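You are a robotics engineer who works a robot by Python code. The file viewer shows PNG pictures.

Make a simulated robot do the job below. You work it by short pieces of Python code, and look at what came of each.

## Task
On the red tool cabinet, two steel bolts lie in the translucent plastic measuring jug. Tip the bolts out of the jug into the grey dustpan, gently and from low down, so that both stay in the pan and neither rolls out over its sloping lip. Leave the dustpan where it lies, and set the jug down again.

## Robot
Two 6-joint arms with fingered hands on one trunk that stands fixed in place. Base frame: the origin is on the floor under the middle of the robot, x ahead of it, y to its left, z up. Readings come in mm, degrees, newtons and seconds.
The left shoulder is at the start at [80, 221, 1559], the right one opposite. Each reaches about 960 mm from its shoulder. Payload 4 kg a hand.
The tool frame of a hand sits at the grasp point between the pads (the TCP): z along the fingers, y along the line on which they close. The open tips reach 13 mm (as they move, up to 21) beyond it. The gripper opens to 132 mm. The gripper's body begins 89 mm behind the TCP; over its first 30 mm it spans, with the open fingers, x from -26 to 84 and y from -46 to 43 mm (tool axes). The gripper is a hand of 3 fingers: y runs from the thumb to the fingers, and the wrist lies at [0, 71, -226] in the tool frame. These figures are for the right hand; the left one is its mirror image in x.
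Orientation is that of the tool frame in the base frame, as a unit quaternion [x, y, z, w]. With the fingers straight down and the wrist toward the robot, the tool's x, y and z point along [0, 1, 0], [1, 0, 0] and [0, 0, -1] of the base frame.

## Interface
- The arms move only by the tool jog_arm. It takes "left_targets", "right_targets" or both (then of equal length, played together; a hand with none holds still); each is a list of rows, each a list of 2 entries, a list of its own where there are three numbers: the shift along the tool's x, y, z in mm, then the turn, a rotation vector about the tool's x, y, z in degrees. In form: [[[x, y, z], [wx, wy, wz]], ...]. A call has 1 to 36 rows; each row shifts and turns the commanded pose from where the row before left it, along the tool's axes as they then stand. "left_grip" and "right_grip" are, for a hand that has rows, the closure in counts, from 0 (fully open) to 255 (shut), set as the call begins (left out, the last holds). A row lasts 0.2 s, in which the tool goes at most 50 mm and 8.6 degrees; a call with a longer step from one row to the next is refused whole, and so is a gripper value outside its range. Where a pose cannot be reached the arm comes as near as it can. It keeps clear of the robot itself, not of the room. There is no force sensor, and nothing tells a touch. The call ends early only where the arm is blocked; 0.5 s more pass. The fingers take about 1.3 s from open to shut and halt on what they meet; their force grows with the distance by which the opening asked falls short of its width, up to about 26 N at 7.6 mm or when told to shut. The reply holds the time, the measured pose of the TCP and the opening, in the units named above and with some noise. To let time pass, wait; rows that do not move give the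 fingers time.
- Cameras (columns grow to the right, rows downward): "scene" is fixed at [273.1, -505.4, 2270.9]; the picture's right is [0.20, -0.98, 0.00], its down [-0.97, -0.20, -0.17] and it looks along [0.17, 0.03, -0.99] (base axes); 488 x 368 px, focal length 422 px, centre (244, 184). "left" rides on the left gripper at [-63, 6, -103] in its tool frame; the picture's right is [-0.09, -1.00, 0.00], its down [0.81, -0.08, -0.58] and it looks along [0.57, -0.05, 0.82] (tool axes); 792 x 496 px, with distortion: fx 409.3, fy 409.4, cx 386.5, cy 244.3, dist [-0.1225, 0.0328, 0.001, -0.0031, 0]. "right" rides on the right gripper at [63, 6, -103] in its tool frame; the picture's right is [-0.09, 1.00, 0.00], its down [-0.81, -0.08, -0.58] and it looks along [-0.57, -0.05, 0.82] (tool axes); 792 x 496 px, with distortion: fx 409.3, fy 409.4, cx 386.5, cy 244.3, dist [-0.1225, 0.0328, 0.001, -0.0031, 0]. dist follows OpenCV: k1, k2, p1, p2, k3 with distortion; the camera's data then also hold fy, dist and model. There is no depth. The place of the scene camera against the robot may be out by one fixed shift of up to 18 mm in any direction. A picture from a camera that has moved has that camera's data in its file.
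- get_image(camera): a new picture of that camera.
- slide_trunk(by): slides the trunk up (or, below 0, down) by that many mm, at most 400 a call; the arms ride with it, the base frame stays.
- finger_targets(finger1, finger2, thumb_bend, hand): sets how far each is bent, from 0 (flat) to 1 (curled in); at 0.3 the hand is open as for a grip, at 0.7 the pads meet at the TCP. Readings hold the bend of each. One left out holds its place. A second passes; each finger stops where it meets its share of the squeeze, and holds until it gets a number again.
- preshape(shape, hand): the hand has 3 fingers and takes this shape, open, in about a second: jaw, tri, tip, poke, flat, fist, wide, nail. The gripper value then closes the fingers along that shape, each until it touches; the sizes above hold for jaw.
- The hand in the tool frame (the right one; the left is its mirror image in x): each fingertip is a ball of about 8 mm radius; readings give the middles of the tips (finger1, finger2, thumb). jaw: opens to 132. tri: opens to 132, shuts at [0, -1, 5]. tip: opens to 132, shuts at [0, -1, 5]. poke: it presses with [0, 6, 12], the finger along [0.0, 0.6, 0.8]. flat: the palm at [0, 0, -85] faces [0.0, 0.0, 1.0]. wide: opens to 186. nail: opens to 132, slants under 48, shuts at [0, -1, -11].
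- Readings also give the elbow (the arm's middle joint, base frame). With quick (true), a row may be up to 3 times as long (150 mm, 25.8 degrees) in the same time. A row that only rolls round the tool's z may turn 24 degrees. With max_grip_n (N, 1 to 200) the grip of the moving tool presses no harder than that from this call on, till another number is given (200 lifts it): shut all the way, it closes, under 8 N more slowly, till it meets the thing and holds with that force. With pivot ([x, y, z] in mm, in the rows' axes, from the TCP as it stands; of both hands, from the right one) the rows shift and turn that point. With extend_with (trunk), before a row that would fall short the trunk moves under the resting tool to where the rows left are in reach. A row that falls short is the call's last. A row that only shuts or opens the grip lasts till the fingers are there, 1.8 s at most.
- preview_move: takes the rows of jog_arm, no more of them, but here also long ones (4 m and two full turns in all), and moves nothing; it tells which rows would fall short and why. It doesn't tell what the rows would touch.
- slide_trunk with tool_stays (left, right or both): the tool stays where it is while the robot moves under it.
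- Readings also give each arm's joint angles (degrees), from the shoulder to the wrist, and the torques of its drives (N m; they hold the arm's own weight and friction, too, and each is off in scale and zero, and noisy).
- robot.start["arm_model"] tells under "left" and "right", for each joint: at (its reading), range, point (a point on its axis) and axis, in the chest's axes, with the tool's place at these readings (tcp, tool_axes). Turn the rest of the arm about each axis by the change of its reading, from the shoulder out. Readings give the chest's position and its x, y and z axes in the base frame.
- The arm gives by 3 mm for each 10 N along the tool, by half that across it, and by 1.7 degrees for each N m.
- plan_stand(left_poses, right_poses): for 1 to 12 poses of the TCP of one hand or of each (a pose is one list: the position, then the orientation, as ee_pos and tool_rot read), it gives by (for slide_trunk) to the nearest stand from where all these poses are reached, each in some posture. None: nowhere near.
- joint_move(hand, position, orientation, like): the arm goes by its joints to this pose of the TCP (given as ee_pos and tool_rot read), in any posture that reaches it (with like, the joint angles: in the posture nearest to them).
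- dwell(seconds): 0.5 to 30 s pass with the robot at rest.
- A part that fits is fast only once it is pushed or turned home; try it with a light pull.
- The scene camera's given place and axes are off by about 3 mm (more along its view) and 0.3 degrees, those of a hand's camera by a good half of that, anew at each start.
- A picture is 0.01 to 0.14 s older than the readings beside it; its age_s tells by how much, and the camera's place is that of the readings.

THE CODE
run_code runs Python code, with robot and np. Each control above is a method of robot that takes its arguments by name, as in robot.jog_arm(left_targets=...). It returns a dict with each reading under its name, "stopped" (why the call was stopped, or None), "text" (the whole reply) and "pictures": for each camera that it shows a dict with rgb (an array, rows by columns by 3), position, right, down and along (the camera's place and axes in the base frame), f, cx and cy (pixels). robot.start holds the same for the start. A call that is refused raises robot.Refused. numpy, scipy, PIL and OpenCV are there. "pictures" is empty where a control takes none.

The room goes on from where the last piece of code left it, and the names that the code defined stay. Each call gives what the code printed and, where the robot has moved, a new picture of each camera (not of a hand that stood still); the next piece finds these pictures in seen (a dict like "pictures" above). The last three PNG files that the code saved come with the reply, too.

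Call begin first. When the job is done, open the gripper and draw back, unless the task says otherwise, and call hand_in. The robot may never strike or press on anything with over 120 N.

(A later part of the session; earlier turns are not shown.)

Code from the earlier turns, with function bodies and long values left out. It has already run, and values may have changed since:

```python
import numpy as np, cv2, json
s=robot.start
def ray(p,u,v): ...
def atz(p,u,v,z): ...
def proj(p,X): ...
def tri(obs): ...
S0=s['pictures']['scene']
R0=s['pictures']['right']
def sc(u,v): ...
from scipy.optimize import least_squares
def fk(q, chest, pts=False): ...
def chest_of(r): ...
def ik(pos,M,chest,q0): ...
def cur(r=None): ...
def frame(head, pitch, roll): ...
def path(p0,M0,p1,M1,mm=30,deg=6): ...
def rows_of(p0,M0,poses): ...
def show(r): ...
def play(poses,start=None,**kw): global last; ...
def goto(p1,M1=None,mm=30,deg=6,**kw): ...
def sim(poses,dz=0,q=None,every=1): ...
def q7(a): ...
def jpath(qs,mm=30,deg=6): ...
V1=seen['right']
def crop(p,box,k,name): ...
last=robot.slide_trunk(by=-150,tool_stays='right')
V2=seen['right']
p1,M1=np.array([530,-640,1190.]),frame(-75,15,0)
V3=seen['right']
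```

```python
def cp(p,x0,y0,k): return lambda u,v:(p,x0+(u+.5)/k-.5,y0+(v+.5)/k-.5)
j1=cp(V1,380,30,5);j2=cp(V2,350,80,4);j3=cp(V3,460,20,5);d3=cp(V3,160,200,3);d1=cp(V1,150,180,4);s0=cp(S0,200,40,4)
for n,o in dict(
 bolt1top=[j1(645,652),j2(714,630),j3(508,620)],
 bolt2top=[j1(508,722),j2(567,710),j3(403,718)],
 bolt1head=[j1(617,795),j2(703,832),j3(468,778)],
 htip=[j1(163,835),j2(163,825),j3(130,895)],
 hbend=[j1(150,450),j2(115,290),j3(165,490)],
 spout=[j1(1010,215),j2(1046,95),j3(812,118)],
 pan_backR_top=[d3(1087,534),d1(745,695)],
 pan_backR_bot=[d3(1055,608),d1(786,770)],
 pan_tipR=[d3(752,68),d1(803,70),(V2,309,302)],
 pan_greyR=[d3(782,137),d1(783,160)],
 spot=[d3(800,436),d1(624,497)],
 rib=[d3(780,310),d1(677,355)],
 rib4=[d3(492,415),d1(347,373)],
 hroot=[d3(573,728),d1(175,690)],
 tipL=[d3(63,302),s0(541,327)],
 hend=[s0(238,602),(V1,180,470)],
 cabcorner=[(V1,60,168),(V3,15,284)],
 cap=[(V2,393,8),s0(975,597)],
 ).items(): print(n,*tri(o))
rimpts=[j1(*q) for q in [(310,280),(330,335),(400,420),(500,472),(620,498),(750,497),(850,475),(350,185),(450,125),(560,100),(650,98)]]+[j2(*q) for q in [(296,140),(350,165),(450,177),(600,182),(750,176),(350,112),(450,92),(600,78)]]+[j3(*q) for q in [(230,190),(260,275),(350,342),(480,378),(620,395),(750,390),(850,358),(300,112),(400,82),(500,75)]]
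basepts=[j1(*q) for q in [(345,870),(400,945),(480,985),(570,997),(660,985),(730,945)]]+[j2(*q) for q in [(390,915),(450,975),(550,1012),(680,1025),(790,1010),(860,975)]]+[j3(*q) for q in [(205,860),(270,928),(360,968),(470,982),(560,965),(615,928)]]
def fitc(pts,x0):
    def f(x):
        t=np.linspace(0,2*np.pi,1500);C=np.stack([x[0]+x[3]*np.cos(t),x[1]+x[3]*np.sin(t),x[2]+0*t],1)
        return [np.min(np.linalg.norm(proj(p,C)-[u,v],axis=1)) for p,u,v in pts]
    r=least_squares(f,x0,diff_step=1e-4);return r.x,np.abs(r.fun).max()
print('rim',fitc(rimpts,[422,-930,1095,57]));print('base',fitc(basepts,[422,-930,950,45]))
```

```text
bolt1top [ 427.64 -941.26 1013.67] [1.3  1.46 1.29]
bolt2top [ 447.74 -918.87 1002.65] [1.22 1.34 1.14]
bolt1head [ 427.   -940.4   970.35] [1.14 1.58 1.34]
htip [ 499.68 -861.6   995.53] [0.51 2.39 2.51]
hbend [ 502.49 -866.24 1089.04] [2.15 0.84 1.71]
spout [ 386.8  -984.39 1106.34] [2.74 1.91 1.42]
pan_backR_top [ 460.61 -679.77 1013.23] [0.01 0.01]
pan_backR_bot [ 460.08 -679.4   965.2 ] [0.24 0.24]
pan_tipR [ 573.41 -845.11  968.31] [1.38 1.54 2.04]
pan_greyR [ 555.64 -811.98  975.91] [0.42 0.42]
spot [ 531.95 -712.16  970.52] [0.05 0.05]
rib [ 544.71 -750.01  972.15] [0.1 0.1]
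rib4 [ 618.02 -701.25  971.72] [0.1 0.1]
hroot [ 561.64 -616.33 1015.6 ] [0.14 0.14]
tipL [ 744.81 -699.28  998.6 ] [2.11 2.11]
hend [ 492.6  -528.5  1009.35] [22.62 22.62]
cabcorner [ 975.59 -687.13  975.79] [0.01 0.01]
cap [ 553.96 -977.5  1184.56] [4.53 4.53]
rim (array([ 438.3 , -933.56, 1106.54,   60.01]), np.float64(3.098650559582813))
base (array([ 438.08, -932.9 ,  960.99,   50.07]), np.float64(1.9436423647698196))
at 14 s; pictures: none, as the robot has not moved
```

```python
JC=np.array([438.2,-933.3,0]);HH=46.5
def hv(a): return np.array([np.cos(np.radians(a)),np.sin(np.radians(a)),0])
def inplane(p,u,v,h=HH):
    o,d=ray(p,u,v);n=hv(h+90);X=o+d*((JC-o)@n)/(d@n);return np.array([(X-JC)@hv(h),X[2]])
for q in [(66,370),(133,370),(85,500),(150,500),(112,700),(178,700),(163,840),(200,205),(200,285),(300,200),(300,272),(330,450),(375,850)]: print(q,inplane(*j2(*q)))
for q in [(93,490),(168,520),(105,650),(178,650),(122,760),(186,760)]: print('v1',q,inplane(*j1(*q)))
for q in [(97,600),(203,600),(82,800),(182,800)]: print('v3',q,inplane(*j3(*q)))
G=JC+97*hv(HH)+[0,0,1050];MG=frame(HH-90,0,0)
PU,PV=hv(33.6),hv(-56.4);PO=np.array([561.6,-616.3,970])
LIP=JC+72.5*hv(HH+180)+[0,0,1106.5];lip_t=MG.T@(LIP-G);print(G,lip_t)
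def pour(lip,head,tilt,pitch=0):
    M=frame(head,pitch,tilt);return lip-M@lip_t,M
for dz in (0,100,-100):
  print('dz',dz)
  q=sim([(G,MG)],dz=dz,q=q7([70,5,95,93,-54,0]))
  for head in (-56,-75):
    print(head)
    sim([pour(PO+PV*70-PU*40+[0,0,max(12,(90-t)*2+30)],head,t) for t in range(0,131,13)],dz=dz,q=q,every=2)
```

```text
(66, 370) [ 102.91 1076.83]
(133, 370) [  92.05 1075.32]
(85, 500) [ 102.22 1054.49]
(150, 500) [  91.33 1052.81]
(112, 700) [ 101.46 1017.15]
(178, 700) [  89.77 1015.03]
(163, 840) [ 94.96 987.13]
(200, 205) [  78.81 1100.41]
(200, 285) [  79.86 1087.73]
(300, 200) [  62.49 1099.35]
(300, 272) [  63.2  1087.81]
(330, 450) [  59.75 1057.  ]
(375, 850) [ 54.54 976.65]
v1 (93, 490) [ 103.35 1086.01]
v1 (168, 520) [  89.94 1075.57]
v1 (105, 650) [ 103.35 1047.24]
v1 (178, 650) [  88.96 1042.97]
v1 (122, 760) [ 101.51 1016.06]
v1 (186, 760) [  88.08 1011.73]
v3 (97, 600) [ 105.5  1070.96]
v3 (203, 600) [  79.11 1059.14]
v3 (82, 800) [ 104.49 1025.55]
v3 (182, 800) [  77.1  1010.81]
[ 504.97 -862.94 1050.  ] [ 56.5 169.5  -0. ]
dz 0
0 [ 505. -863. 1050.] q [ 68.  34.  51.  92. -65.  -6.] err 0.0 elb [ 168. -446. 1120.] wr [ 293. -759. 1050.]
-56
0 [ 708. -602. 1124.] q [ 28.  20.  86.  38. -19.  54.] err 0.0 elb [ 222. -297. 1069.] wr [ 523. -454. 1124.]
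2 [ 714. -598. 1152.] q [ 26.  21.  84. 107.  -7.   5.] err 0.0 elb [ 229. -296. 1072.] wr [ 535. -446. 1121.]
4 [ 690. -613. 1175.] q [ 29.  19.  87. 164. -14. -29.] err 20.1 elb [ 217. -300. 1068.] wr [ 514. -466. 1125.]
5 [ 669. -628. 1180.] q [ 33.  17.  90. 164. -17. -17.] err 43.2 elb [ 203. -303. 1063.] wr [ 486. -488. 1129.]
6 [ 642. -646. 1178.] q [ 38.  15.  93. 164. -18.  -4.] err 67.3 elb [ 186. -305. 1058.] wr [ 452. -512. 1130.]
7 [ 611. -667. 1168.] q [ 43.  13.  96. 164. -17.  10.] err 91.0 elb [ 168. -306. 1053.] wr [ 413. -535. 1128.]
8 [ 578. -689. 1160.] q [ 49.  11.  99. 164. -14.  24.] err 111.3 elb [ 152. -306. 1050.] wr [ 373. -557. 1131.]
9 [ 545. -712. 1159.] q [ 54.  10. 102. 164.  -8.  39.] err 125.7 elb [ 140. -307. 1048.] wr [ 335. -574. 1142.]
10 [ 513. -733. 1148.] q [ 59.   9. 104. 164.  -1.  54.] err 135.5 elb [ 129. -307. 1046.] wr [ 300. -589. 1144.]
-75
0 [ 731. -653. 1124.] q [ 24.  32.  66. 126.  14. -37.] err 0.0 elb [ 289. -315. 1111.] wr [ 604. -453. 1123.]
2 [ 738. -651. 1152.] q [23. 34. 62. 55. 18. 53.] err 0.0 elb [ 301. -316. 1121.] wr [ 618. -449. 1121.]
4 [ 711. -658. 1175.] q [23. 33. 64. 41. 33. 85.] err 0.0 elb [ 294. -315. 1115.] wr [ 610. -452. 1119.]
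6 [ 654. -673. 1178.] q [ 25.  28.  70.  43.  47. 105.] err 0.0 elb [ 271. -313. 1099.] wr [ 582. -459. 1109.]
8 [ 580. -693. 1160.] q [ 28.  23.  76.  50.  60. 122.] err 0.0 elb [ 236. -307. 1078.] wr [ 538. -471. 1092.]
10 [ 504. -714. 1148.] q [ 32.  17.  85.  63.  68. 136.] err 0.0 elb [ 200. -300. 1062.] wr [ 489. -484. 1094.]
dz 100
0 [ 505. -863. 1050.] q [ 68.  46.  12. 104. -67. -34.] err 14.6 elb [ 189. -496. 1276.] wr [ 291. -746. 1062.]
-56
0 [ 708. -602. 1124.] q [ 28.  19.  69.  96. -12.  -6.] err 0.0 elb [ 220. -297. 1169.] wr [ 523. -454. 1124.]
2 [ 714. -598. 1152.] q [ 26.  21.  67. 160. -20. -48.] err 0.0 elb [ 230. -296. 1173.] wr [ 535. -446. 1121.]
3 [ 706. -603. 1165.] q [ 28.  20.  69. 164. -25. -42.] err 13.7 elb [ 223. -298. 1170.] wr [ 524. -457. 1125.]
4 [ 690. -613. 1175.] q [ 31.  18.  72. 164. -29. -30.] err 34.6 elb [ 210. -301. 1165.] wr [ 503. -477. 1129.]
5 [ 669. -628. 1180.] q [ 35.  16.  76. 164. -32. -18.] err 57.4 elb [ 194. -303. 1160.] wr [ 476. -499. 1133.]
6 [ 642. -646. 1178.] q [ 40.  14.  79. 164. -33.  -5.] err 81.3 elb [ 177. -303. 1155.] wr [ 441. -522. 1134.]
7 [ 611. -667. 1168.] q [ 45.  12.  81. 164. -33.   9.] err 105.0 elb [ 159. -303. 1151.] wr [ 402. -545. 1131.]
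8 [ 578. -689. 1160.] q [ 50.  10.  84. 164. -30.  24.] err 125.3 elb [ 143. -301. 1147.] wr [ 362. -566. 1134.]
9 [ 545. -712. 1159.] q [ 56.   8.  88. 164. -23.  39.] err 139.9 elb [ 130. -298. 1144.] wr [ 323. -583. 1146.]
10 [ 513. -733. 1148.] q [ 61.   7.  90. 164. -16.  54.] err 149.7 elb [ 120. -297. 1143.] wr [ 287. -597. 1150.]
-75
0 [ 731. -653. 1124.] q [ 28.  29.  58. 164.  -1. -73.] err 44.4 elb [ 268. -323. 1200.] wr [ 568. -482. 1142.]
1 [ 739. -651. 1137.] q [ 28.  29.  57. 164.  -9. -64.] err 57.8 elb [ 268. -325. 1201.] wr [ 567. -487. 1143.]
2 [ 738. -651. 1152.] q [ 30.  28.  59. 164. -15. -55.] err 73.1 elb [ 262. -327. 1198.] wr [ 558. -496. 1146.]
3 [ 729. -653. 1165.] q [ 31.  27.  62. 164. -21. -46.] err 90.6 elb [ 251. -328. 1192.] wr [ 542. -506. 1148.]
4 [ 711. -658. 1175.] q [ 34.  24.  67. 164. -25. -36.] err 110.4 elb [ 234. -327. 1183.] wr [ 518. -518. 1150.]
5 [ 686. -665. 1180.] q [ 37.  21.  72. 164. -28. -25.] err 132.4 elb [ 213. -324. 1173.] wr [ 487. -532. 1150.]
6 [ 654. -673. 1178.] q [ 41.  17.  77. 164. -30. -13.] err 156.1 elb [ 189. -319. 1163.] wr [ 448. -545. 1149.]
7 [ 619. -683. 1168.] q [ 46.  13.  82. 164. -30.   0.] err 180.6 elb [ 164. -311. 1154.] wr [ 403. -558. 1145.]
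8 [ 580. -693. 1160.] q [ 51.   9.  88. 164. -26.  15.] err 202.8 elb [ 140. -299. 1146.] wr [ 354. -568. 1149.]
9 [ 541. -704. 1159.] q [ 57.   6.  94. 164. -19.  31.] err 219.7 elb [ 119. -285. 1141.] wr [ 306. -574. 1164.]
10 [ 504. -714. 1148.] q [ 63.   3.  99. 164. -11.  48.] err 231.4 elb [ 104. -272. 1137.] wr [ 262. -576. 1170.]
dz -100
0 [ 505. -863. 1050.] q [ 68.  33.  69.  84. -65.  13.] err 0.0 elb [ 166. -441. 1015.] wr [ 293. -759. 1050.]
-56
0 [ 708. -602. 1124.] q [ 28.  24.  96.  22. -32.  71.] err 0.0 elb [ 244. -309.  983.] wr [ 523. -454. 1124.]
2 [ 714. -598. 1152.] q [ 26.  25.  95.  28. -15.  85.] err 0.0 elb [ 251. -307.  986.] wr [ 535. -446. 1121.]
4 [ 690. -613. 1175.] q [27. 24. 95. 59.  2. 75.] err 0.0 elb [ 246. -308.  983.] wr [ 528. -451. 1119.]
6 [ 642. -646. 1178.] q [ 30.  22.  98.  49.  17. 106.] err 0.0 elb [ 229. -309.  975.] wr [ 504. -467. 1109.]
8 [ 578. -689. 1160.] q [ 35.  18. 100.  60.  29. 120.] err 0.0 elb [ 204. -309.  965.] wr [ 466. -492. 1092.]
10 [ 513. -733. 1148.] q [ 41.  16. 103.  79.  38. 127.] err 0.0 elb [ 184. -314.  960.] wr [ 424. -521. 1094.]
-75
0 [ 731. -653. 1124.] q [ 24.  35.  79. -27. -26. 115.] err 0.0 elb [ 303. -321. 1023.] wr [ 604. -453. 1124.]
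2 [ 738. -651. 1152.] q [ 23.  36.  76. -66. -15. 172.] err 5.0 elb [ 310. -321. 1030.] wr [ 615. -450. 1125.]
3 [ 729. -653. 1165.] q [ 24.  34.  84. -57. -15. 172.] err 35.7 elb [ 300. -323. 1022.] wr [ 591. -456. 1149.]
4 [ 711. -658. 1175.] q [ 27.  32.  91. -47. -14. 172.] err 66.4 elb [ 284. -328. 1012.] wr [ 559. -468. 1166.]
5 [ 686. -665. 1180.] q [ 31.  29.  97. -36. -12. 172.] err 97.3 elb [ 263. -334. 1000.] wr [ 518. -488. 1171.]
6 [ 654. -673. 1178.] q [ 37.  25. 101. -23.  -5. 172.] err 127.0 elb [ 232. -338.  986.] wr [ 471. -518. 1155.]
8 [ 580. -693. 1160.] q [ 28.  25.  89.  59.  51. 107.] err 0.0 elb [ 250. -315.  987.] wr [ 538. -471. 1092.]
10 [ 504. -714. 1148.] q [ 32.  20.  97.  69.  61. 121.] err 0.0 elb [ 218. -311.  971.] wr [ 489. -484. 1094.]
at 14 s; pictures: none, as the robot has not moved
```

```python
G=JC+96.5*hv(HH)+[0,0,1052]
pre=G-MG[:,2]*100
p0,M0=cur()
mid=(pre+[0,0,70],MG)
ps=path(p0,M0,*mid)+path(*mid,pre,MG,mm=20)
sim(ps,every=2)
r=play(ps,right_grip=195)
print(r['right_fingertips'])
```

```text
0 [ 516. -664. 1182.] q [ 41.  10. 119.  15. -50.  87.] err 0.0 elb [ 156. -290. 1047.] wr [ 376. -480. 1232.]
2 [ 488. -707. 1162.] q [ 53.   8. 114.  45. -49.  59.] err 0.0 elb [ 134. -297. 1045.] wr [ 319. -545. 1195.]
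4 [ 460. -751. 1142.] q [ 64.  11. 104.  69. -57.  35.] err 0.0 elb [ 126. -321. 1049.] wr [ 267. -616. 1158.]
6 [ 432. -794. 1122.] q [ 73.  18.  88.  84. -71.  17.] err 0.0 elb [ 122. -366. 1064.] wr [ 220. -690. 1122.]
8 [ 432. -794. 1087.] q [ 73.  17.  84.  86. -70.  11.] err 0.0 elb [ 121. -362. 1062.] wr [ 220. -690. 1087.]
10 [ 432. -794. 1052.] q [ 73.  17.  78.  88. -70.   5.] err 0.0 elb [ 120. -361. 1062.] wr [ 220. -690. 1052.]
stopped None t 16.8 pos [432.5, -793.8, 1053.3] rot [0.657, -0.264, 0.656, 0.263] gap 31.0 
 q [73.6, 16.5, 0.0, 78.9, 88.2, -70.0, 5.7] elbow [119.8, -357.1, 1061.3] chest [3.2, -1.3, 1410.1] 
 tq [-0.04, 13.99, 0.58, 7.31, 0.87, 0.13, -0.23] bend [0.61, 0.61, 0.6]
[[12.0, 22.4, 5.5], [-11.2, 23.2, 5.4], [-0.1, -23.6, 4.3]]
at 17 s; pictures: scene, right
```

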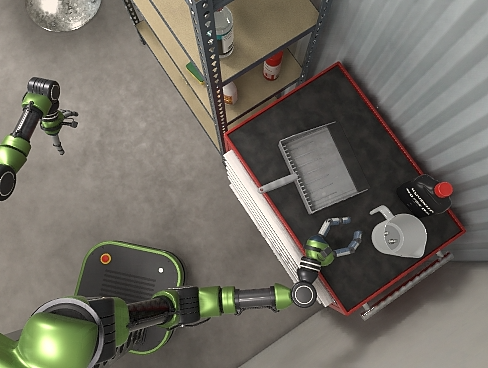

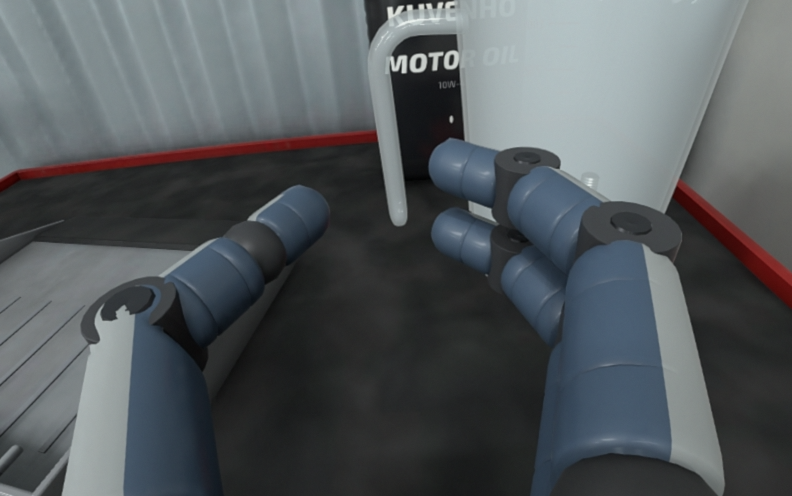

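```python
V4=seen['right'];P4=cur()
def intool(p,P,u,v,x):
    o,d=ray(p,u,v);o=P[1].T@(o-P[0]);d=P[1].T@d;return o+d*(x-o[0])/d[0]
for n,u,v,x in [('tip1',455,163,12),('dip1',524,158,21),('dip1 out',559,160,21),('pip1',630,222,23),('pip1 out',681,235,23),('dip2',513,241,-3),('thumb tip',305,208,0),('thumb dip',255,250,0),('thumb pip',132,302,12)]:
    print(n,intool(V4,P4,u,v,x))
print(proj(V4,[P4[0]+P4[1]@np.array(t) for t in r['right_fingertips']]))
for n,u,v,x in [('dip1',659,160,21),('pip1',697,235,23),('tip',622,152,12),('thumb pip',85,318,12)]:
    print('open',n,intool(R0,cur(s),u,v,x))
print(tri([j1(163,835),j2(163,825),j3(130,895),(V4,399,218)]),tri([j1(645,652),j2(714,630),j3(508,620),(V4,591,177)]))
for q in [(369,75),(391,75),(380,150),(402,150),(389,210),(407,210)]: print(inplane(V4,*q))
crop(V4,(300,0,720,330),3,'a.png')
```

```text
tip1 [12.   22.36  8.29]
dip1 [ 21.    36.62 -11.42]
dip1 out [ 21.    44.51 -13.9 ]
pip1 [ 23.    46.05 -45.25]
pip1 out [ 23.    52.73 -50.2 ]
dip2 [ -3.    35.51 -12.37]
thumb tip [  0.   -25.35  10.04]
thumb dip [  0.   -36.12 -11.51]
thumb pip [ 12.   -50.51 -44.38]
[[456.47 166.89]
 [458.93 233.24]
 [307.52 217.13]]
open dip1 [ 21.    67.74 -15.02]
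open pip1 [ 23.    54.68 -49.17]
open tip [12.   72.87 10.71]
open thumb pip [ 12.   -61.97 -47.37]
(array([ 499.78, -861.83,  994.93]), array([0.63, 2.07, 2.81, 0.83])) (array([ 427.54, -943.62, 1011.28]), array([1.98, 0.91, 2.01, 2.23]))
[ 102.43 1072.92]
[  91.93 1071.93]
[ 101.18 1034.09]
[  89.63 1033.01]
[ 99.81 997.13]
[ 89.49 996.14]
at 17 s; pictures: a.png
```

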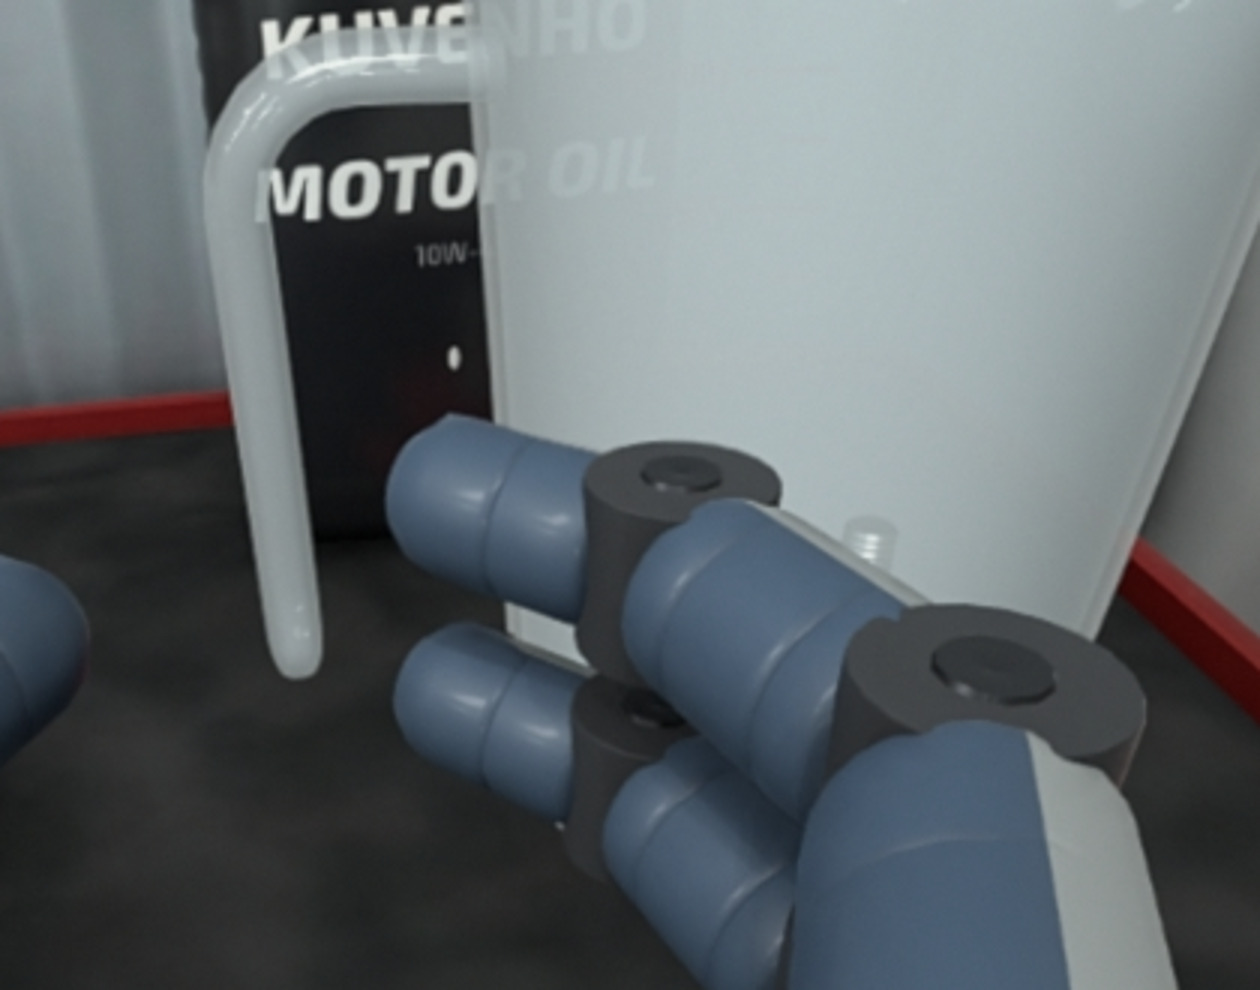

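```python
p0,M0=cur()
A=(p0+[0,0,130],frame(-50,15,0))
Mv=frame(-105,35,0);cam=np.array([560,-790,1290.]);pv_=cam-Mv@np.array([63,6,-103])
ps=path(p0,M0,*A)+path(*A,pv_,Mv)
sim(ps,every=2)
print(robot.preview_move(right_targets=rows_of(p0,M0,ps))['text'])
```

```text
0 [ 432. -794. 1079.] q [ 73.  16.  85.  83. -69.  15.] err 0.0 elb [ 121. -357. 1061.] wr [ 223. -685. 1091.]
2 [ 432. -794. 1131.] q [ 72.  18.  96.  73. -70.  34.] err 0.0 elb [ 126. -365. 1065.] wr [ 230. -677. 1167.]
4 [ 432. -794. 1183.] q [ 70.  22. 103.  63. -74.  51.] err 0.0 elb [ 137. -388. 1077.] wr [ 238. -672. 1242.]
6 [ 457. -803. 1183.] q [ 64.  23. 104.  49. -65.  65.] err 0.0 elb [ 158. -385. 1080.] wr [ 289. -651. 1253.]
8 [ 481. -812. 1182.] q [ 57.  26. 101.  32. -59.  81.] err 0.0 elb [ 186. -389. 1090.] wr [ 346. -637. 1267.]
10 [ 505. -820. 1181.] q [ 51.  31.  95.  14. -56.  98.] err 0.0 elb [ 220. -398. 1108.] wr [ 406. -630. 1281.]
12 [ 529. -829. 1180.] q [ 46.  38.  86.  -3. -56. 115.] err 0.0 elb [ 258. -410. 1138.] wr [ 469. -631. 1295.]
14 [ 553. -838. 1179.] q [ 43.  47.  71. -18. -56. 132.] err 0.0 elb [ 298. -425. 1181.] wr [ 533. -641. 1309.]
every row is in reach
right fingertips at the last pose, as now bent (base frame): [[527.0, -843.0, 1186.0], [531.0, -830.0, 1166.0], [574.0, -848.0, 1177.0]]
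at 17 s; pictures: scene
```

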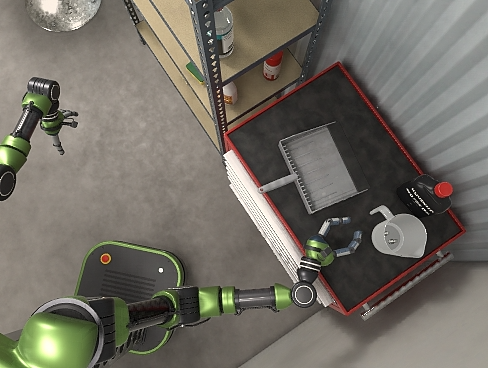

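```python
r=play(path(p0,M0,*A))
r=goto(pv_,Mv,right_grip=0)
V5=robot.get_image(camera='right')['pictures']['right']
crop(V5,(380,60,640,300),4,'a.png')
```

```text
stopped None t 18.3 pos [429.3, -794.2, 1182.1] rot [0.718, -0.336, 0.552, 0.258] gap 31.5 
 q [71.2, 21.8, 0.0, 103.3, 64.0, -74.8, 51.2] elbow [135.8, -385.7, 1074.1] chest [3.2, -1.3, 1410.1] 
 tq [-0.37, 16.02, 0.17, 6.76, 0.66, 0.61, -0.18] bend [0.61, 0.61, 0.6]
stopped None t 20.8 pos [554.4, -838.8, 1180.7] rot [-0.542, 0.703, -0.28, -0.365] gap 131.4 
 q [43.0, 46.3, 0.0, 73.0, -17.1, -57.4, 131.1] elbow [297.0, -423.9, 1179.8] chest [4.4, -1.1, 1410.2] 
 tq [-0.09, 22.51, 0.48, 6.78, -0.22, 0.84, -0.15] bend [0.3, 0.3, 0.3]
at 21 s; pictures: scene, right, a.png
```

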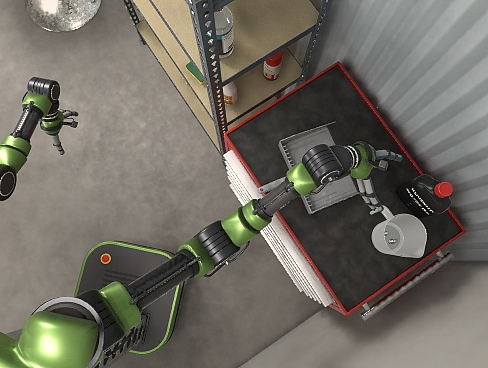

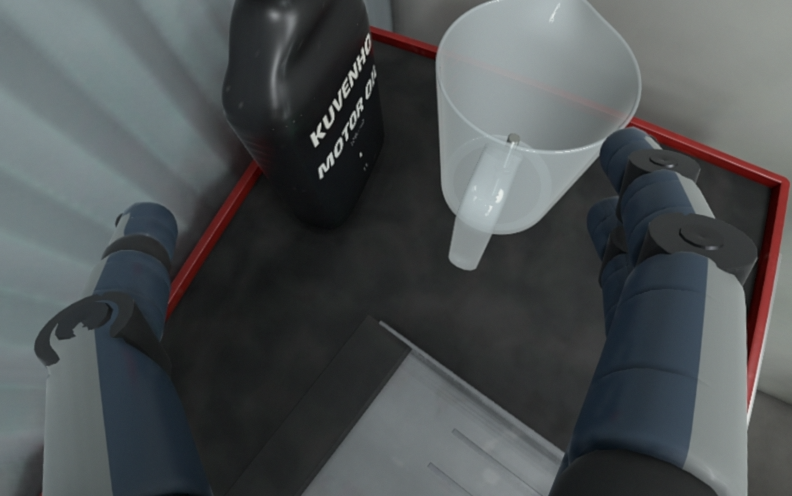

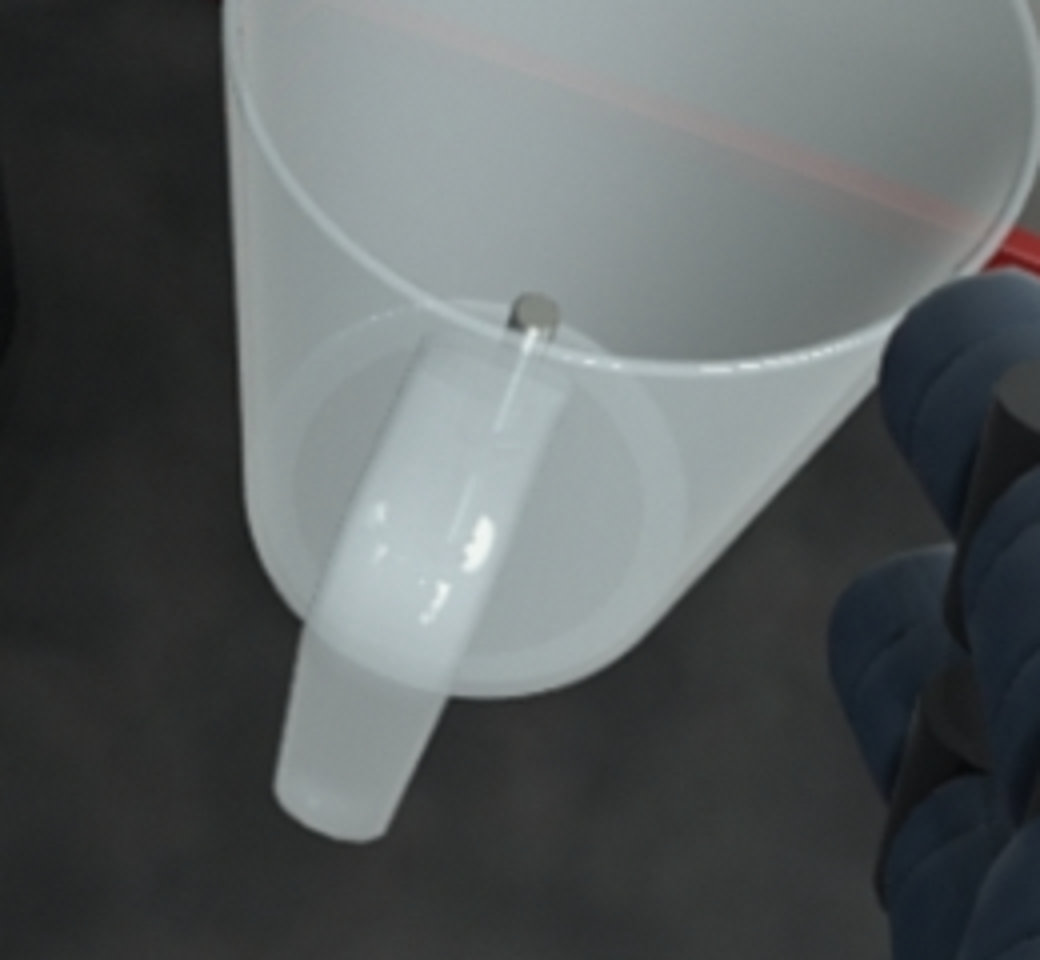

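```python
j5=cp(V5,380,60,4)
def rn(X): return np.array([(X-JC)@hv(HH),(X-JC)@hv(HH-90),X[2]])
print(V5['position'],rn(V5['position']))
def atr(p,u,v,r):
    o,d=ray(p,u,v);n=hv(HH);return rn(o+d*(r-(o-JC)@n)/(d@n))
print('root',rn(atz(*j5(430,335),1094)),rn(atz(*j5(570,385),1094)))
print('top',rn(atz(*j5(340,535),1092)),rn(atz(*j5(490,590),1092)))
print('vert',atr(*j5(305,628),97),atr(*j5(455,685),97),atr(*j5(288,715),96),atr(*j5(420,760),96),atr(*j5(276,785),95),atr(*j5(388,825),95))
rp5=[j5(*q) for q in [(232,70),(290,180),(400,285),(540,348),(700,370),(850,340),(990,245),(1037,120)]]+[(V5,445,36),(V5,470,10)]
print('rim',fitc(rimpts+rp5,[438,-933,1106,60]))
def rimfix(pts):
    X=np.array([atz(*q,1106.5) for q in pts]);return least_squares(lambda x:np.hypot(X[:,0]-x[0],X[:,1]-x[1])-x[2],[438,-933,60]).x
print(rimfix(rp5))
print(tri([j1(645,652),j2(714,630),j3(508,620),(V4,591,177),j5(535,313)]))
print('pan tip',tri([d3(752,68),d1(803,70),(V2,309,302),(V5,380,322),(V4,63,221)]))
print('grey',tri([d3(782,137),d1(783,160),(V5,411,351)]),tri([d3(780,310),d1(677,355),(V5,454,430)]))
```

```text
[ 561.8 -790.7 1290.3] [ 188.52   -8.5  1290.3 ]
root [  55.19    9.77 1094.  ] [  54.96  -10.67 1094.  ]
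top [  88.25   10.05 1092.  ] [  87.73  -11.03 1092.  ]
vert [  97.     10.4  1078.81] [  97.    -11.68 1079.95] [  96.     10.47 1041.29] [  96.    -11.63 1045.29] [  95.     10.2  1002.05] [  95.    -11.33 1005.94]
rim (array([ 438.86, -932.36, 1106.61,   58.8 ]), np.float64(2.290460295235497))
[ 439.09 -932.07   58.31]
(array([ 427.73, -944.13, 1010.91]), array([1.89, 0.87, 2.23, 2.14, 0.4 ]))
pan tip (array([ 545.47, -788.94, 1033.23]), array([12.65, 20.28, 38.32, 53.39, 71.3 ]))
grey (array([ 558.58, -817.2 ,  969.1 ]), array([1.96, 1.82, 1.25])) (array([ 546.95, -753.1 ,  966.5 ]), array([1.53, 1.38, 0.95]))
at 21 s; pictures: none, as the robot has not moved
```

```python
HH=47.0;JC=np.array([438.6,-932.8,0])
MG=frame(-47,0,0)
HC=JC+96.6*hv(HH)+[0,0,1052]
def gp(out,back=0): return HC-MG[:,2]*(4.5+back)-MG[:,1]*out
p0,M0=cur()
A=(gp(10,100)+[0,0,130],frame(-50,15,0))
r=goto(*A,right_grip=178)
ps=path(*cur(),gp(10,100),MG)+path(gp(10,100),MG,gp(10,35),MG,mm=12)
r=play(ps)
r=goto(gp(10,35),MG)
print(gp(10,35))
```

```text
stopped None t 23.5 pos [442.3, -777.6, 1180.5] rot [0.718, -0.334, 0.553, 0.258] gap 40.5 
 q [69.2, 20.0, 0.0, 105.8, 62.5, -73.5, 52.3] elbow [139.9, -371.5, 1068.0] chest [4.4, -1.7, 1409.3] 
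 tq [0.29, 15.38, 0.17, 6.33, 0.73, 0.68, -0.12] bend [0.58, 0.58, 0.58]
stopped None t 26.2 pos [483.1, -826.6, 1052.5] rot [0.649, -0.284, 0.646, 0.283] gap 40.5 
 q [68.1, 23.0, 0.0, 69.2, 88.7, -60.9, 2.6] elbow [147.1, -389.8, 1079.5] chest [4.5, -2.1, 1409.3] 
 tq [-0.28, 16.84, 0.14, 7.23, 0.8, 0.12, -0.2] bend [0.58, 0.58, 0.58]
stopped None t 26.8 pos [484.1, -827.1, 1050.6] rot [0.647, -0.28, 0.65, 0.282] gap 40.5 
 q [68.1, 23.4, 0.0, 68.0, 89.7, -61.3, 1.1] elbow [147.7, -390.6, 1081.2] chest [4.4, -2.0, 1409.3] 
 tq [0.68, 17.23, 0.03, 7.03, 0.93, -0.05, -0.26] bend [0.58, 0.58, 0.58]
[ 484.86 -826.44 1052.  ]
at 27 s; pictures: scene, right
```

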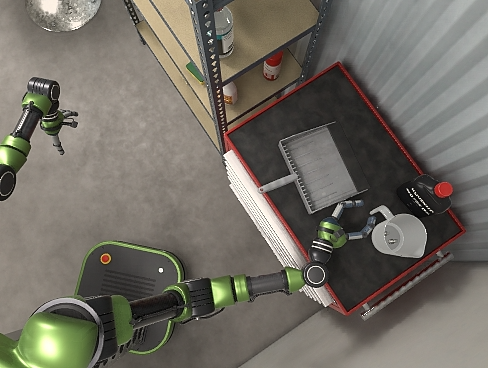

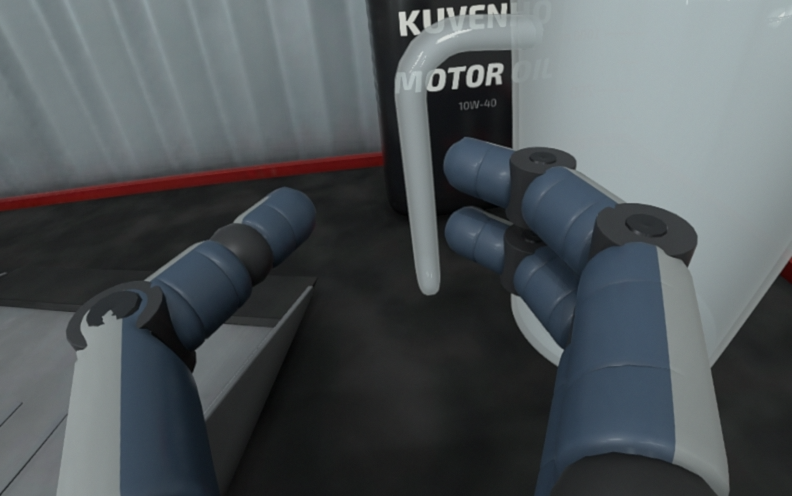

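```python
V6=seen['right'];P6=cur()
for q in [(396,100),(426,100),(405,180),(433,180),(416,275),(439,275),(512,100)]: 
    X=inplane(V6,*q,h=HH);W=JC+X[0]*hv(HH)+[0,0,X[1]];print(q,X,P6[1].T@(W-P6[0]))
print(tri([j1(163,835),j2(163,825),(V4,399,218),(V6,429,286),j5(332,815)]))
```

```text
(396, 100) [ 102.31 1075.51] [24.71  3.42 39.25]
(426, 100) [  92.04 1074.46] [23.65 13.67 39.94]
(405, 180) [ 101.38 1045.07] [-5.73  4.32 39.16]
(433, 180) [  90.71 1043.8 ] [-7.01 14.97 39.87]
(416, 275) [ 99.62 998.45] [-52.36   6.03  39.05]
(439, 275) [ 89.36 996.93] [-53.89  16.28  39.73]
(512, 100) [  61.58 1071.72] [20.87 44.06 41.97]
(array([ 502.14, -864.11,  991.69]), array([0.23, 0.89, 0.36, 0.54, 1.34]))
at 27 s; pictures: none, as the robot has not moved
```

```python
def jog(rows,**kw):
    global last
    last=robot.jog_arm(right_targets=rows,**kw);show(last);return last
r=jog([[[0,0,7],[0,0,0]]]*5)
print(r['right_fingertips'])
```

```text
stopped None t 28.5 pos [508.7, -852.9, 1051.1] rot [0.647, -0.281, 0.651, 0.281] gap 40.5 
 q [66.8, 29.9, 0.0, 57.8, 91.9, -60.1, -3.2] elbow [167.0, -421.4, 1101.5] chest [4.4, -2.0, 1409.3] 
 tq [-0.56, 18.66, 0.43, 7.23, 0.81, -0.07, -0.14] bend [0.58, 0.58, 0.58]
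[[12.3, 27.6, 5.1], [-12.0, 28.1, 5.0], [0.6, -29.5, 4.5]]
at 28 s; pictures: scene, right
```

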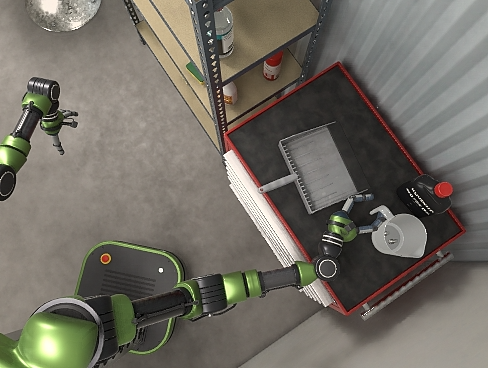

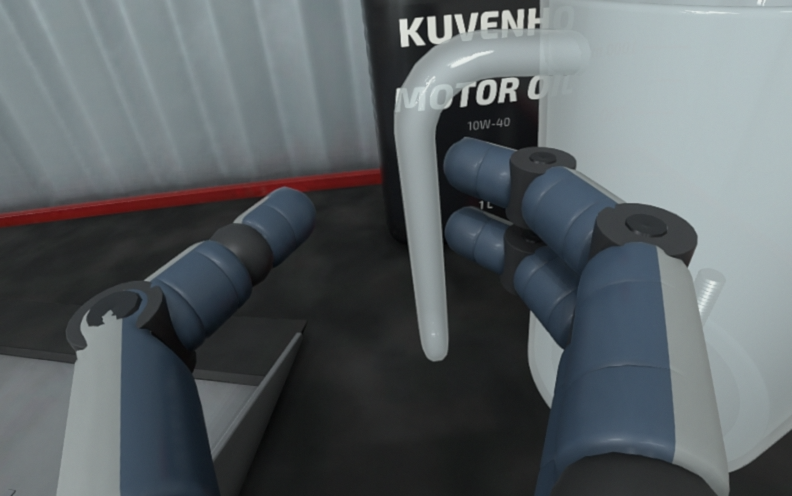

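```python
V7=seen['right'];P7=cur()
X,e=tri([(V4,399,218),(V6,429,286),(V7,435,350)]);print(X,e,P7[1].T@(X-P7[0]))
Z=[[0,0,0],[0,0,0]]
r=jog([[[0,3,0],[0,0,0]],Z])
r=jog([Z,[[0,3,0],[0,0,0]],Z],right_grip=194)
r=jog([Z,[[0,2,0],[0,0,0]],Z],right_grip=207)
r=jog([Z,[[0,1.2,0],[0,0,0]],Z],right_grip=218)
print(r['right_fingertips'])
```

```text
[ 499.81 -861.38  994.25] [0.18 0.59 0.41] [-56.82  12.41  -0.19]
stopped None t 29.0 pos [507.0, -854.8, 1052.2] rot [0.647, -0.281, 0.651, 0.281] gap 40.5 
 q [67.0, 30.1, 0.0, 57.6, 91.9, -60.3, -3.2] elbow [165.8, -422.9, 1100.6] chest [4.4, -2.1, 1409.3] 
 tq [0.68, 18.95, 0.25, 6.82, 0.88, -0.11, -0.23] bend [0.58, 0.58, 0.58]
stopped None t 30.2 pos [505.4, -856.7, 1051.0] rot [0.646, -0.281, 0.652, 0.281] gap 31.0 
 q [67.3, 30.3, 0.0, 57.1, 92.0, -60.6, -3.5] elbow [166.2, -424.8, 1102.9] chest [4.4, -2.1, 1409.3] 
 tq [0.7, 19.14, 0.52, 7.17, 0.86, 0.06, -0.19] bend [0.61, 0.61, 0.61]
stopped None t 31.9 pos [503.9, -859.1, 1052.1] rot [0.646, -0.281, 0.652, 0.281] gap 24.5 
 q [67.5, 30.5, 0.0, 56.9, 92.0, -60.8, -3.5] elbow [167.7, -428.0, 1104.8] chest [4.4, -2.1, 1409.3] 
 tq [0.22, 18.95, 0.28, 7.35, 0.9, -0.12, -0.23] bend [0.62, 0.62, 0.63]
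stopped None t 32.9 pos [503.2, -858.2, 1050.9] rot [0.648, -0.28, 0.651, 0.28] gap 20.7 
 q [67.6, 30.5, 0.0, 56.7, 92.1, -61.0, -3.7] elbow [167.7, -428.0, 1104.8] chest [4.4, -2.1, 1409.3] 
 tq [0.76, 18.96, 0.36, 7.08, 0.95, -0.15, -0.25] bend [0.64, 0.64, 0.64]
[[12.4, 18.1, 4.1], [-11.9, 18.7, 4.2], [0.6, -18.8, 4.6]]
at 33 s; pictures: scene, right
```

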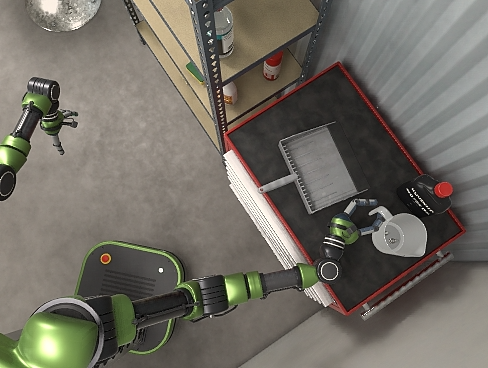

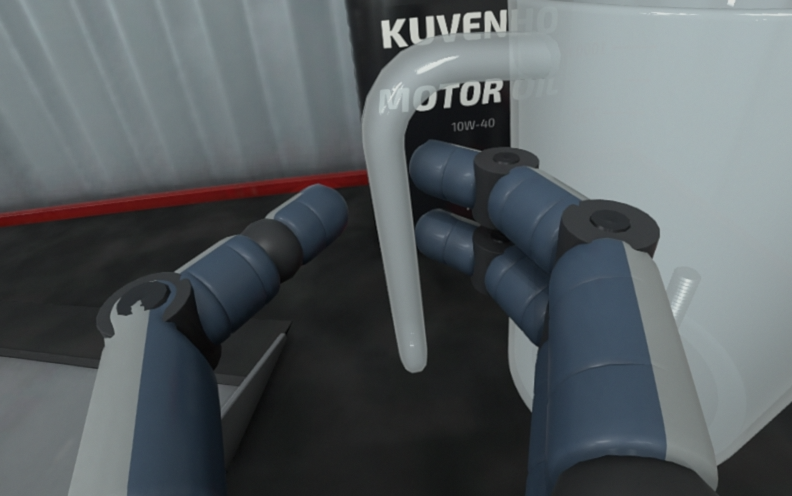

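```python
V8=seen['right'];P8=cur()
crop(V7,(330,0,760,420),2,'a.png');crop(V8,(330,0,760,420),2,'b.png')
for V,P,t,b in [(V6,P6,(429,286),None),(V7,P7,(435,350),(712,277)),(V8,P8,(414,361),(686,275))]:
    X=atz(V,*t,993);print('tip',X,P[1].T@(X-P[0]),'bolt',None if b is None else atz(V,*b,1011))
```

```text
tip [ 501.38 -862.41  993.  ] [-57.8   11.49  37.29] bolt None
tip [ 500.05 -862.26  993.  ] [-58.08  12.84   0.61] bolt [ 426.43 -942.12 1011.  ]
tip [ 496.36 -858.4   993.  ] [-57.87   5.2   -4.78] bolt [ 428.9  -942.01 1011.  ]
at 33 s; pictures: a.png, b.png
```

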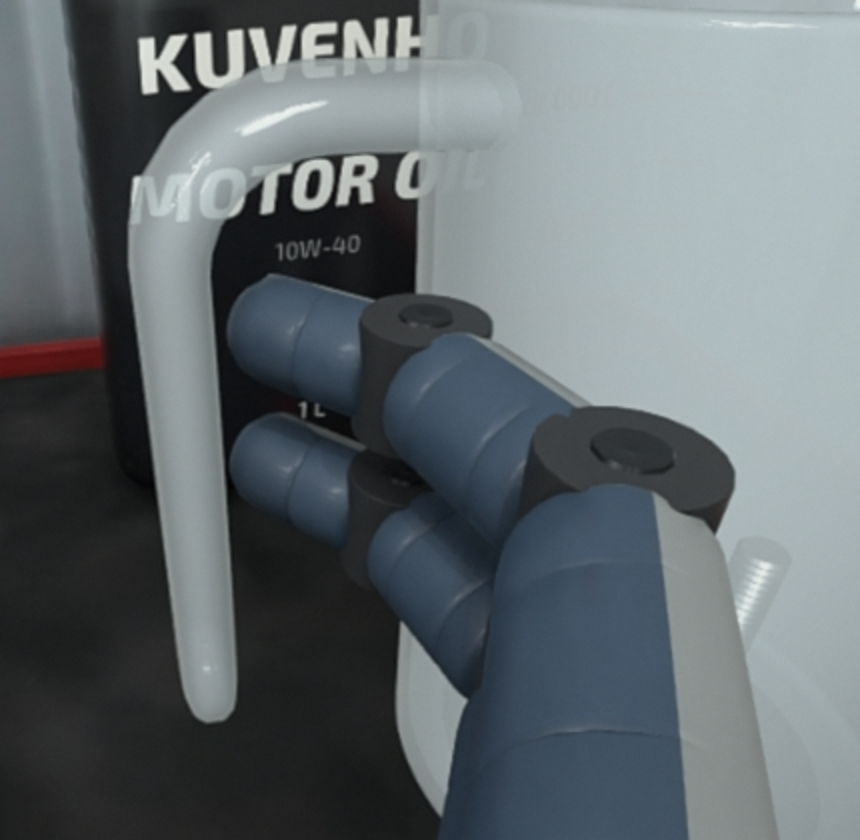

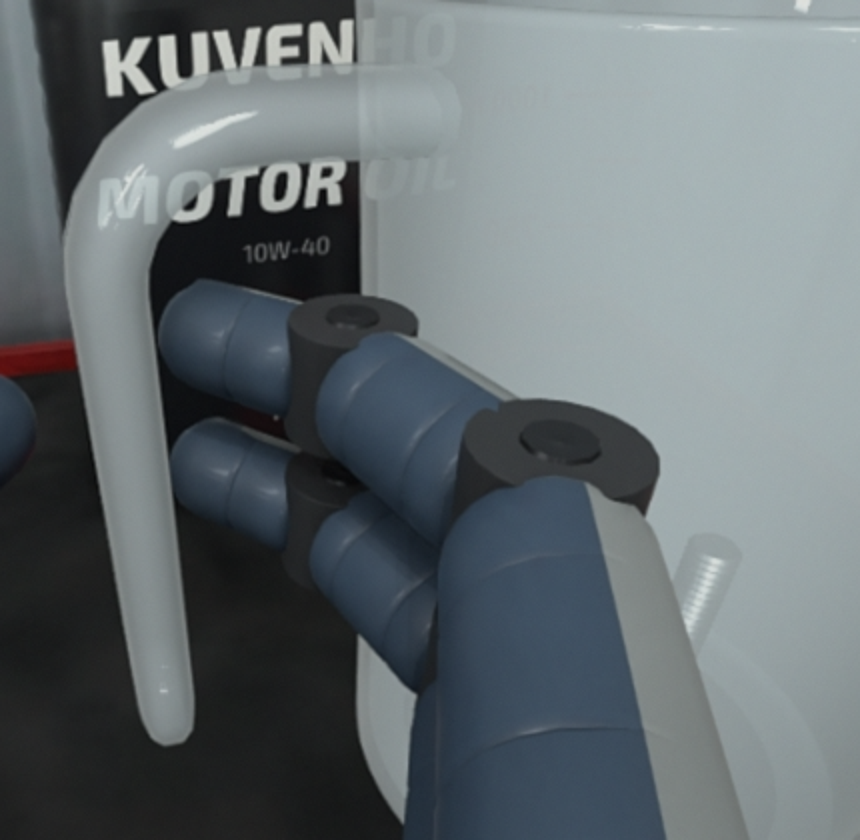

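```python
r=jog([[[0,2.5,0],[0,0,0]],[[0,0,-2],[0,0,0]],[[0,0,-2],[0,0,0]],Z])
V9=robot.get_image(camera='right')['pictures']['right'];P9=cur()
crop(V9,(250,0,760,420),2,'a.png');print(r['right_fingertips'])
```

```text
stopped None t 34.5 pos [498.8, -857.5, 1051.2] rot [0.647, -0.281, 0.651, 0.281] gap 20.7 
 q [68.0, 30.0, 0.0, 57.8, 91.8, -61.3, -3.0] elbow [163.7, -424.4, 1103.8] chest [4.3, -2.1, 1409.3] 
 tq [-0.66, 18.72, 0.16, 7.78, 0.79, -0.01, -0.19] bend [0.64, 0.64, 0.64]
[[12.4, 18.1, 4.1], [-11.9, 18.7, 4.2], [0.6, -18.8, 4.6]]
at 34 s; pictures: scene, right, a.png
```

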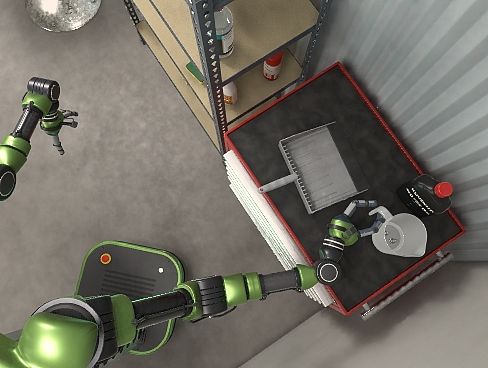

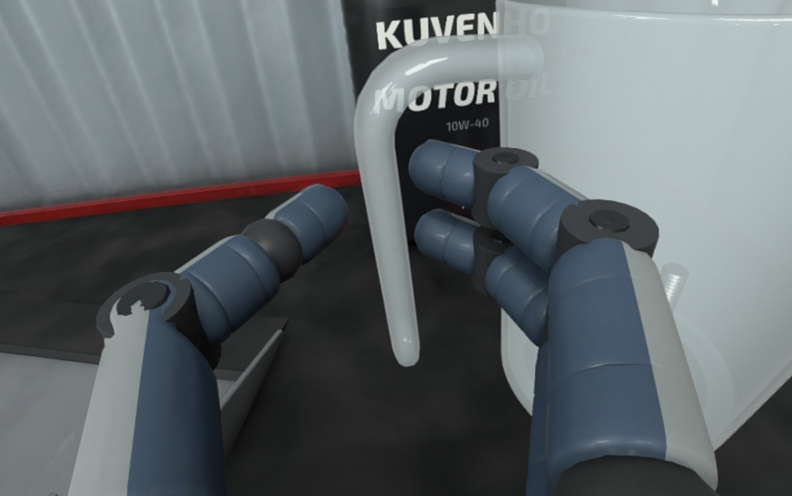

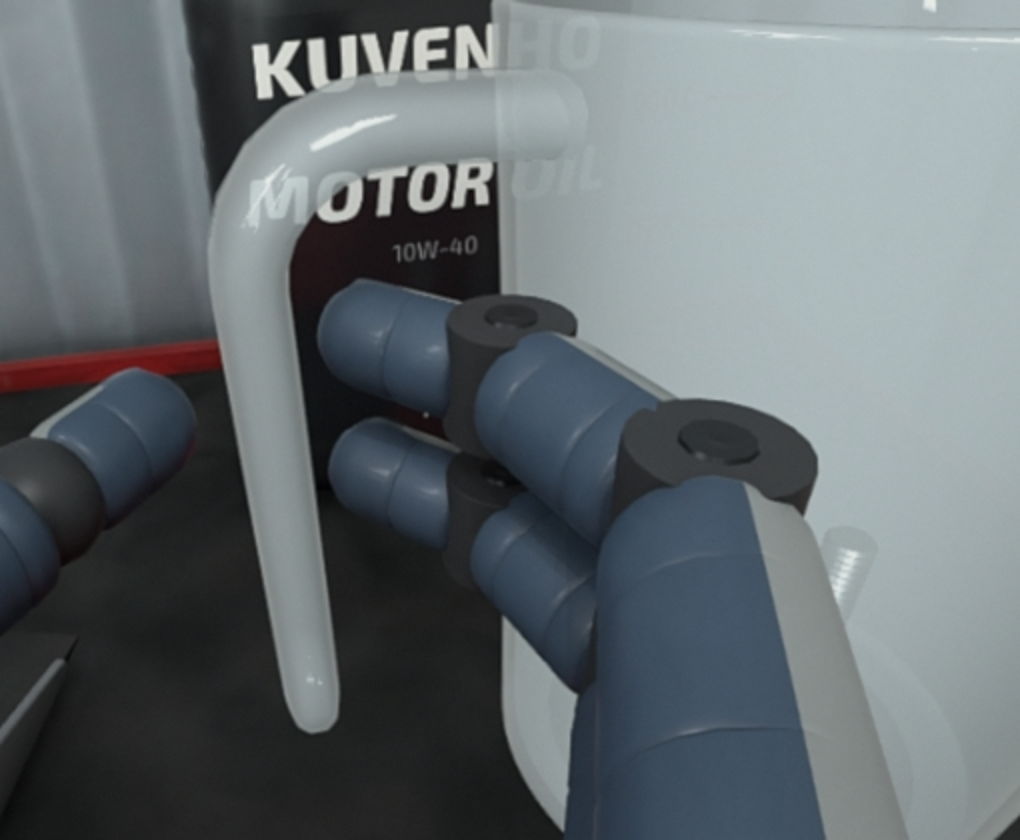

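```python
r=jog([Z,Z],right_grip=255,max_grip_n=6)
print(r['right_fingertips'])
```

```text
stopped None t 35.8 pos [499.1, -857.6, 1051.4] rot [0.647, -0.281, 0.651, 0.28] gap 4.9 
 q [68.0, 30.0, 0.0, 57.8, 91.8, -61.3, -3.0] elbow [164.2, -423.6, 1104.5] chest [4.4, -2.2, 1409.3] 
 tq [-0.18, 18.04, 0.33, 7.56, 0.92, -0.15, -0.21] bend [0.69, 0.68, 0.68]
[[12.3, 9.5, 5.0], [-12.2, 11.4, 4.6], [0.0, -11.0, 4.3]]
at 36 s; pictures: scene, right
```

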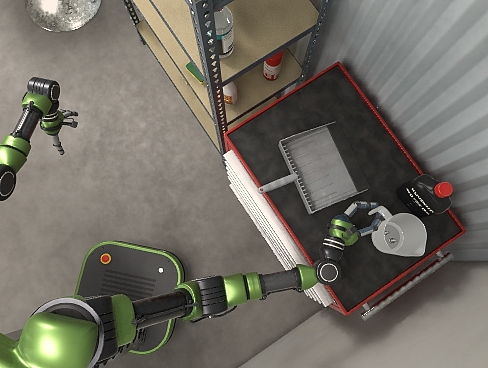

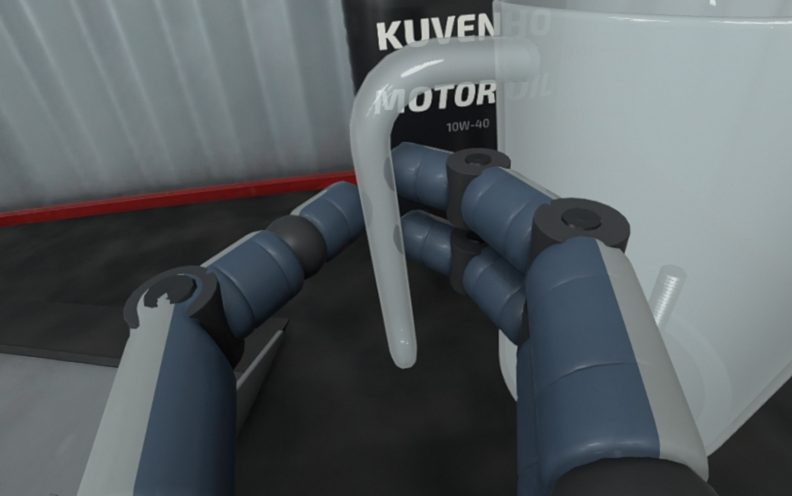

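```python
V10=seen['right']
r=jog([Z,Z,Z,Z],right_grip=255,max_grip_n=200)
print(r['right_fingertips'])
V11=robot.get_image(camera='right')['pictures']['right'];P11=cur()
crop(V11,(280,0,560,400),3,'a.png')
```

```text
stopped None t 36.7 pos [499.1, -857.5, 1051.4] rot [0.647, -0.279, 0.651, 0.281] gap 4.9 
 q [68.0, 30.0, 0.0, 57.8, 91.8, -61.3, -3.1] elbow [164.2, -423.6, 1104.5] chest [4.4, -2.1, 1409.3] 
 tq [0.01, 18.49, 0.19, 7.59, 0.84, 0.0, -0.19] bend [0.69, 0.69, 0.68]
[[11.7, 8.5, 5.7], [-12.4, 9.8, 5.4], [0.4, -9.4, 2.4]]
at 37 s; pictures: scene, a.png
```

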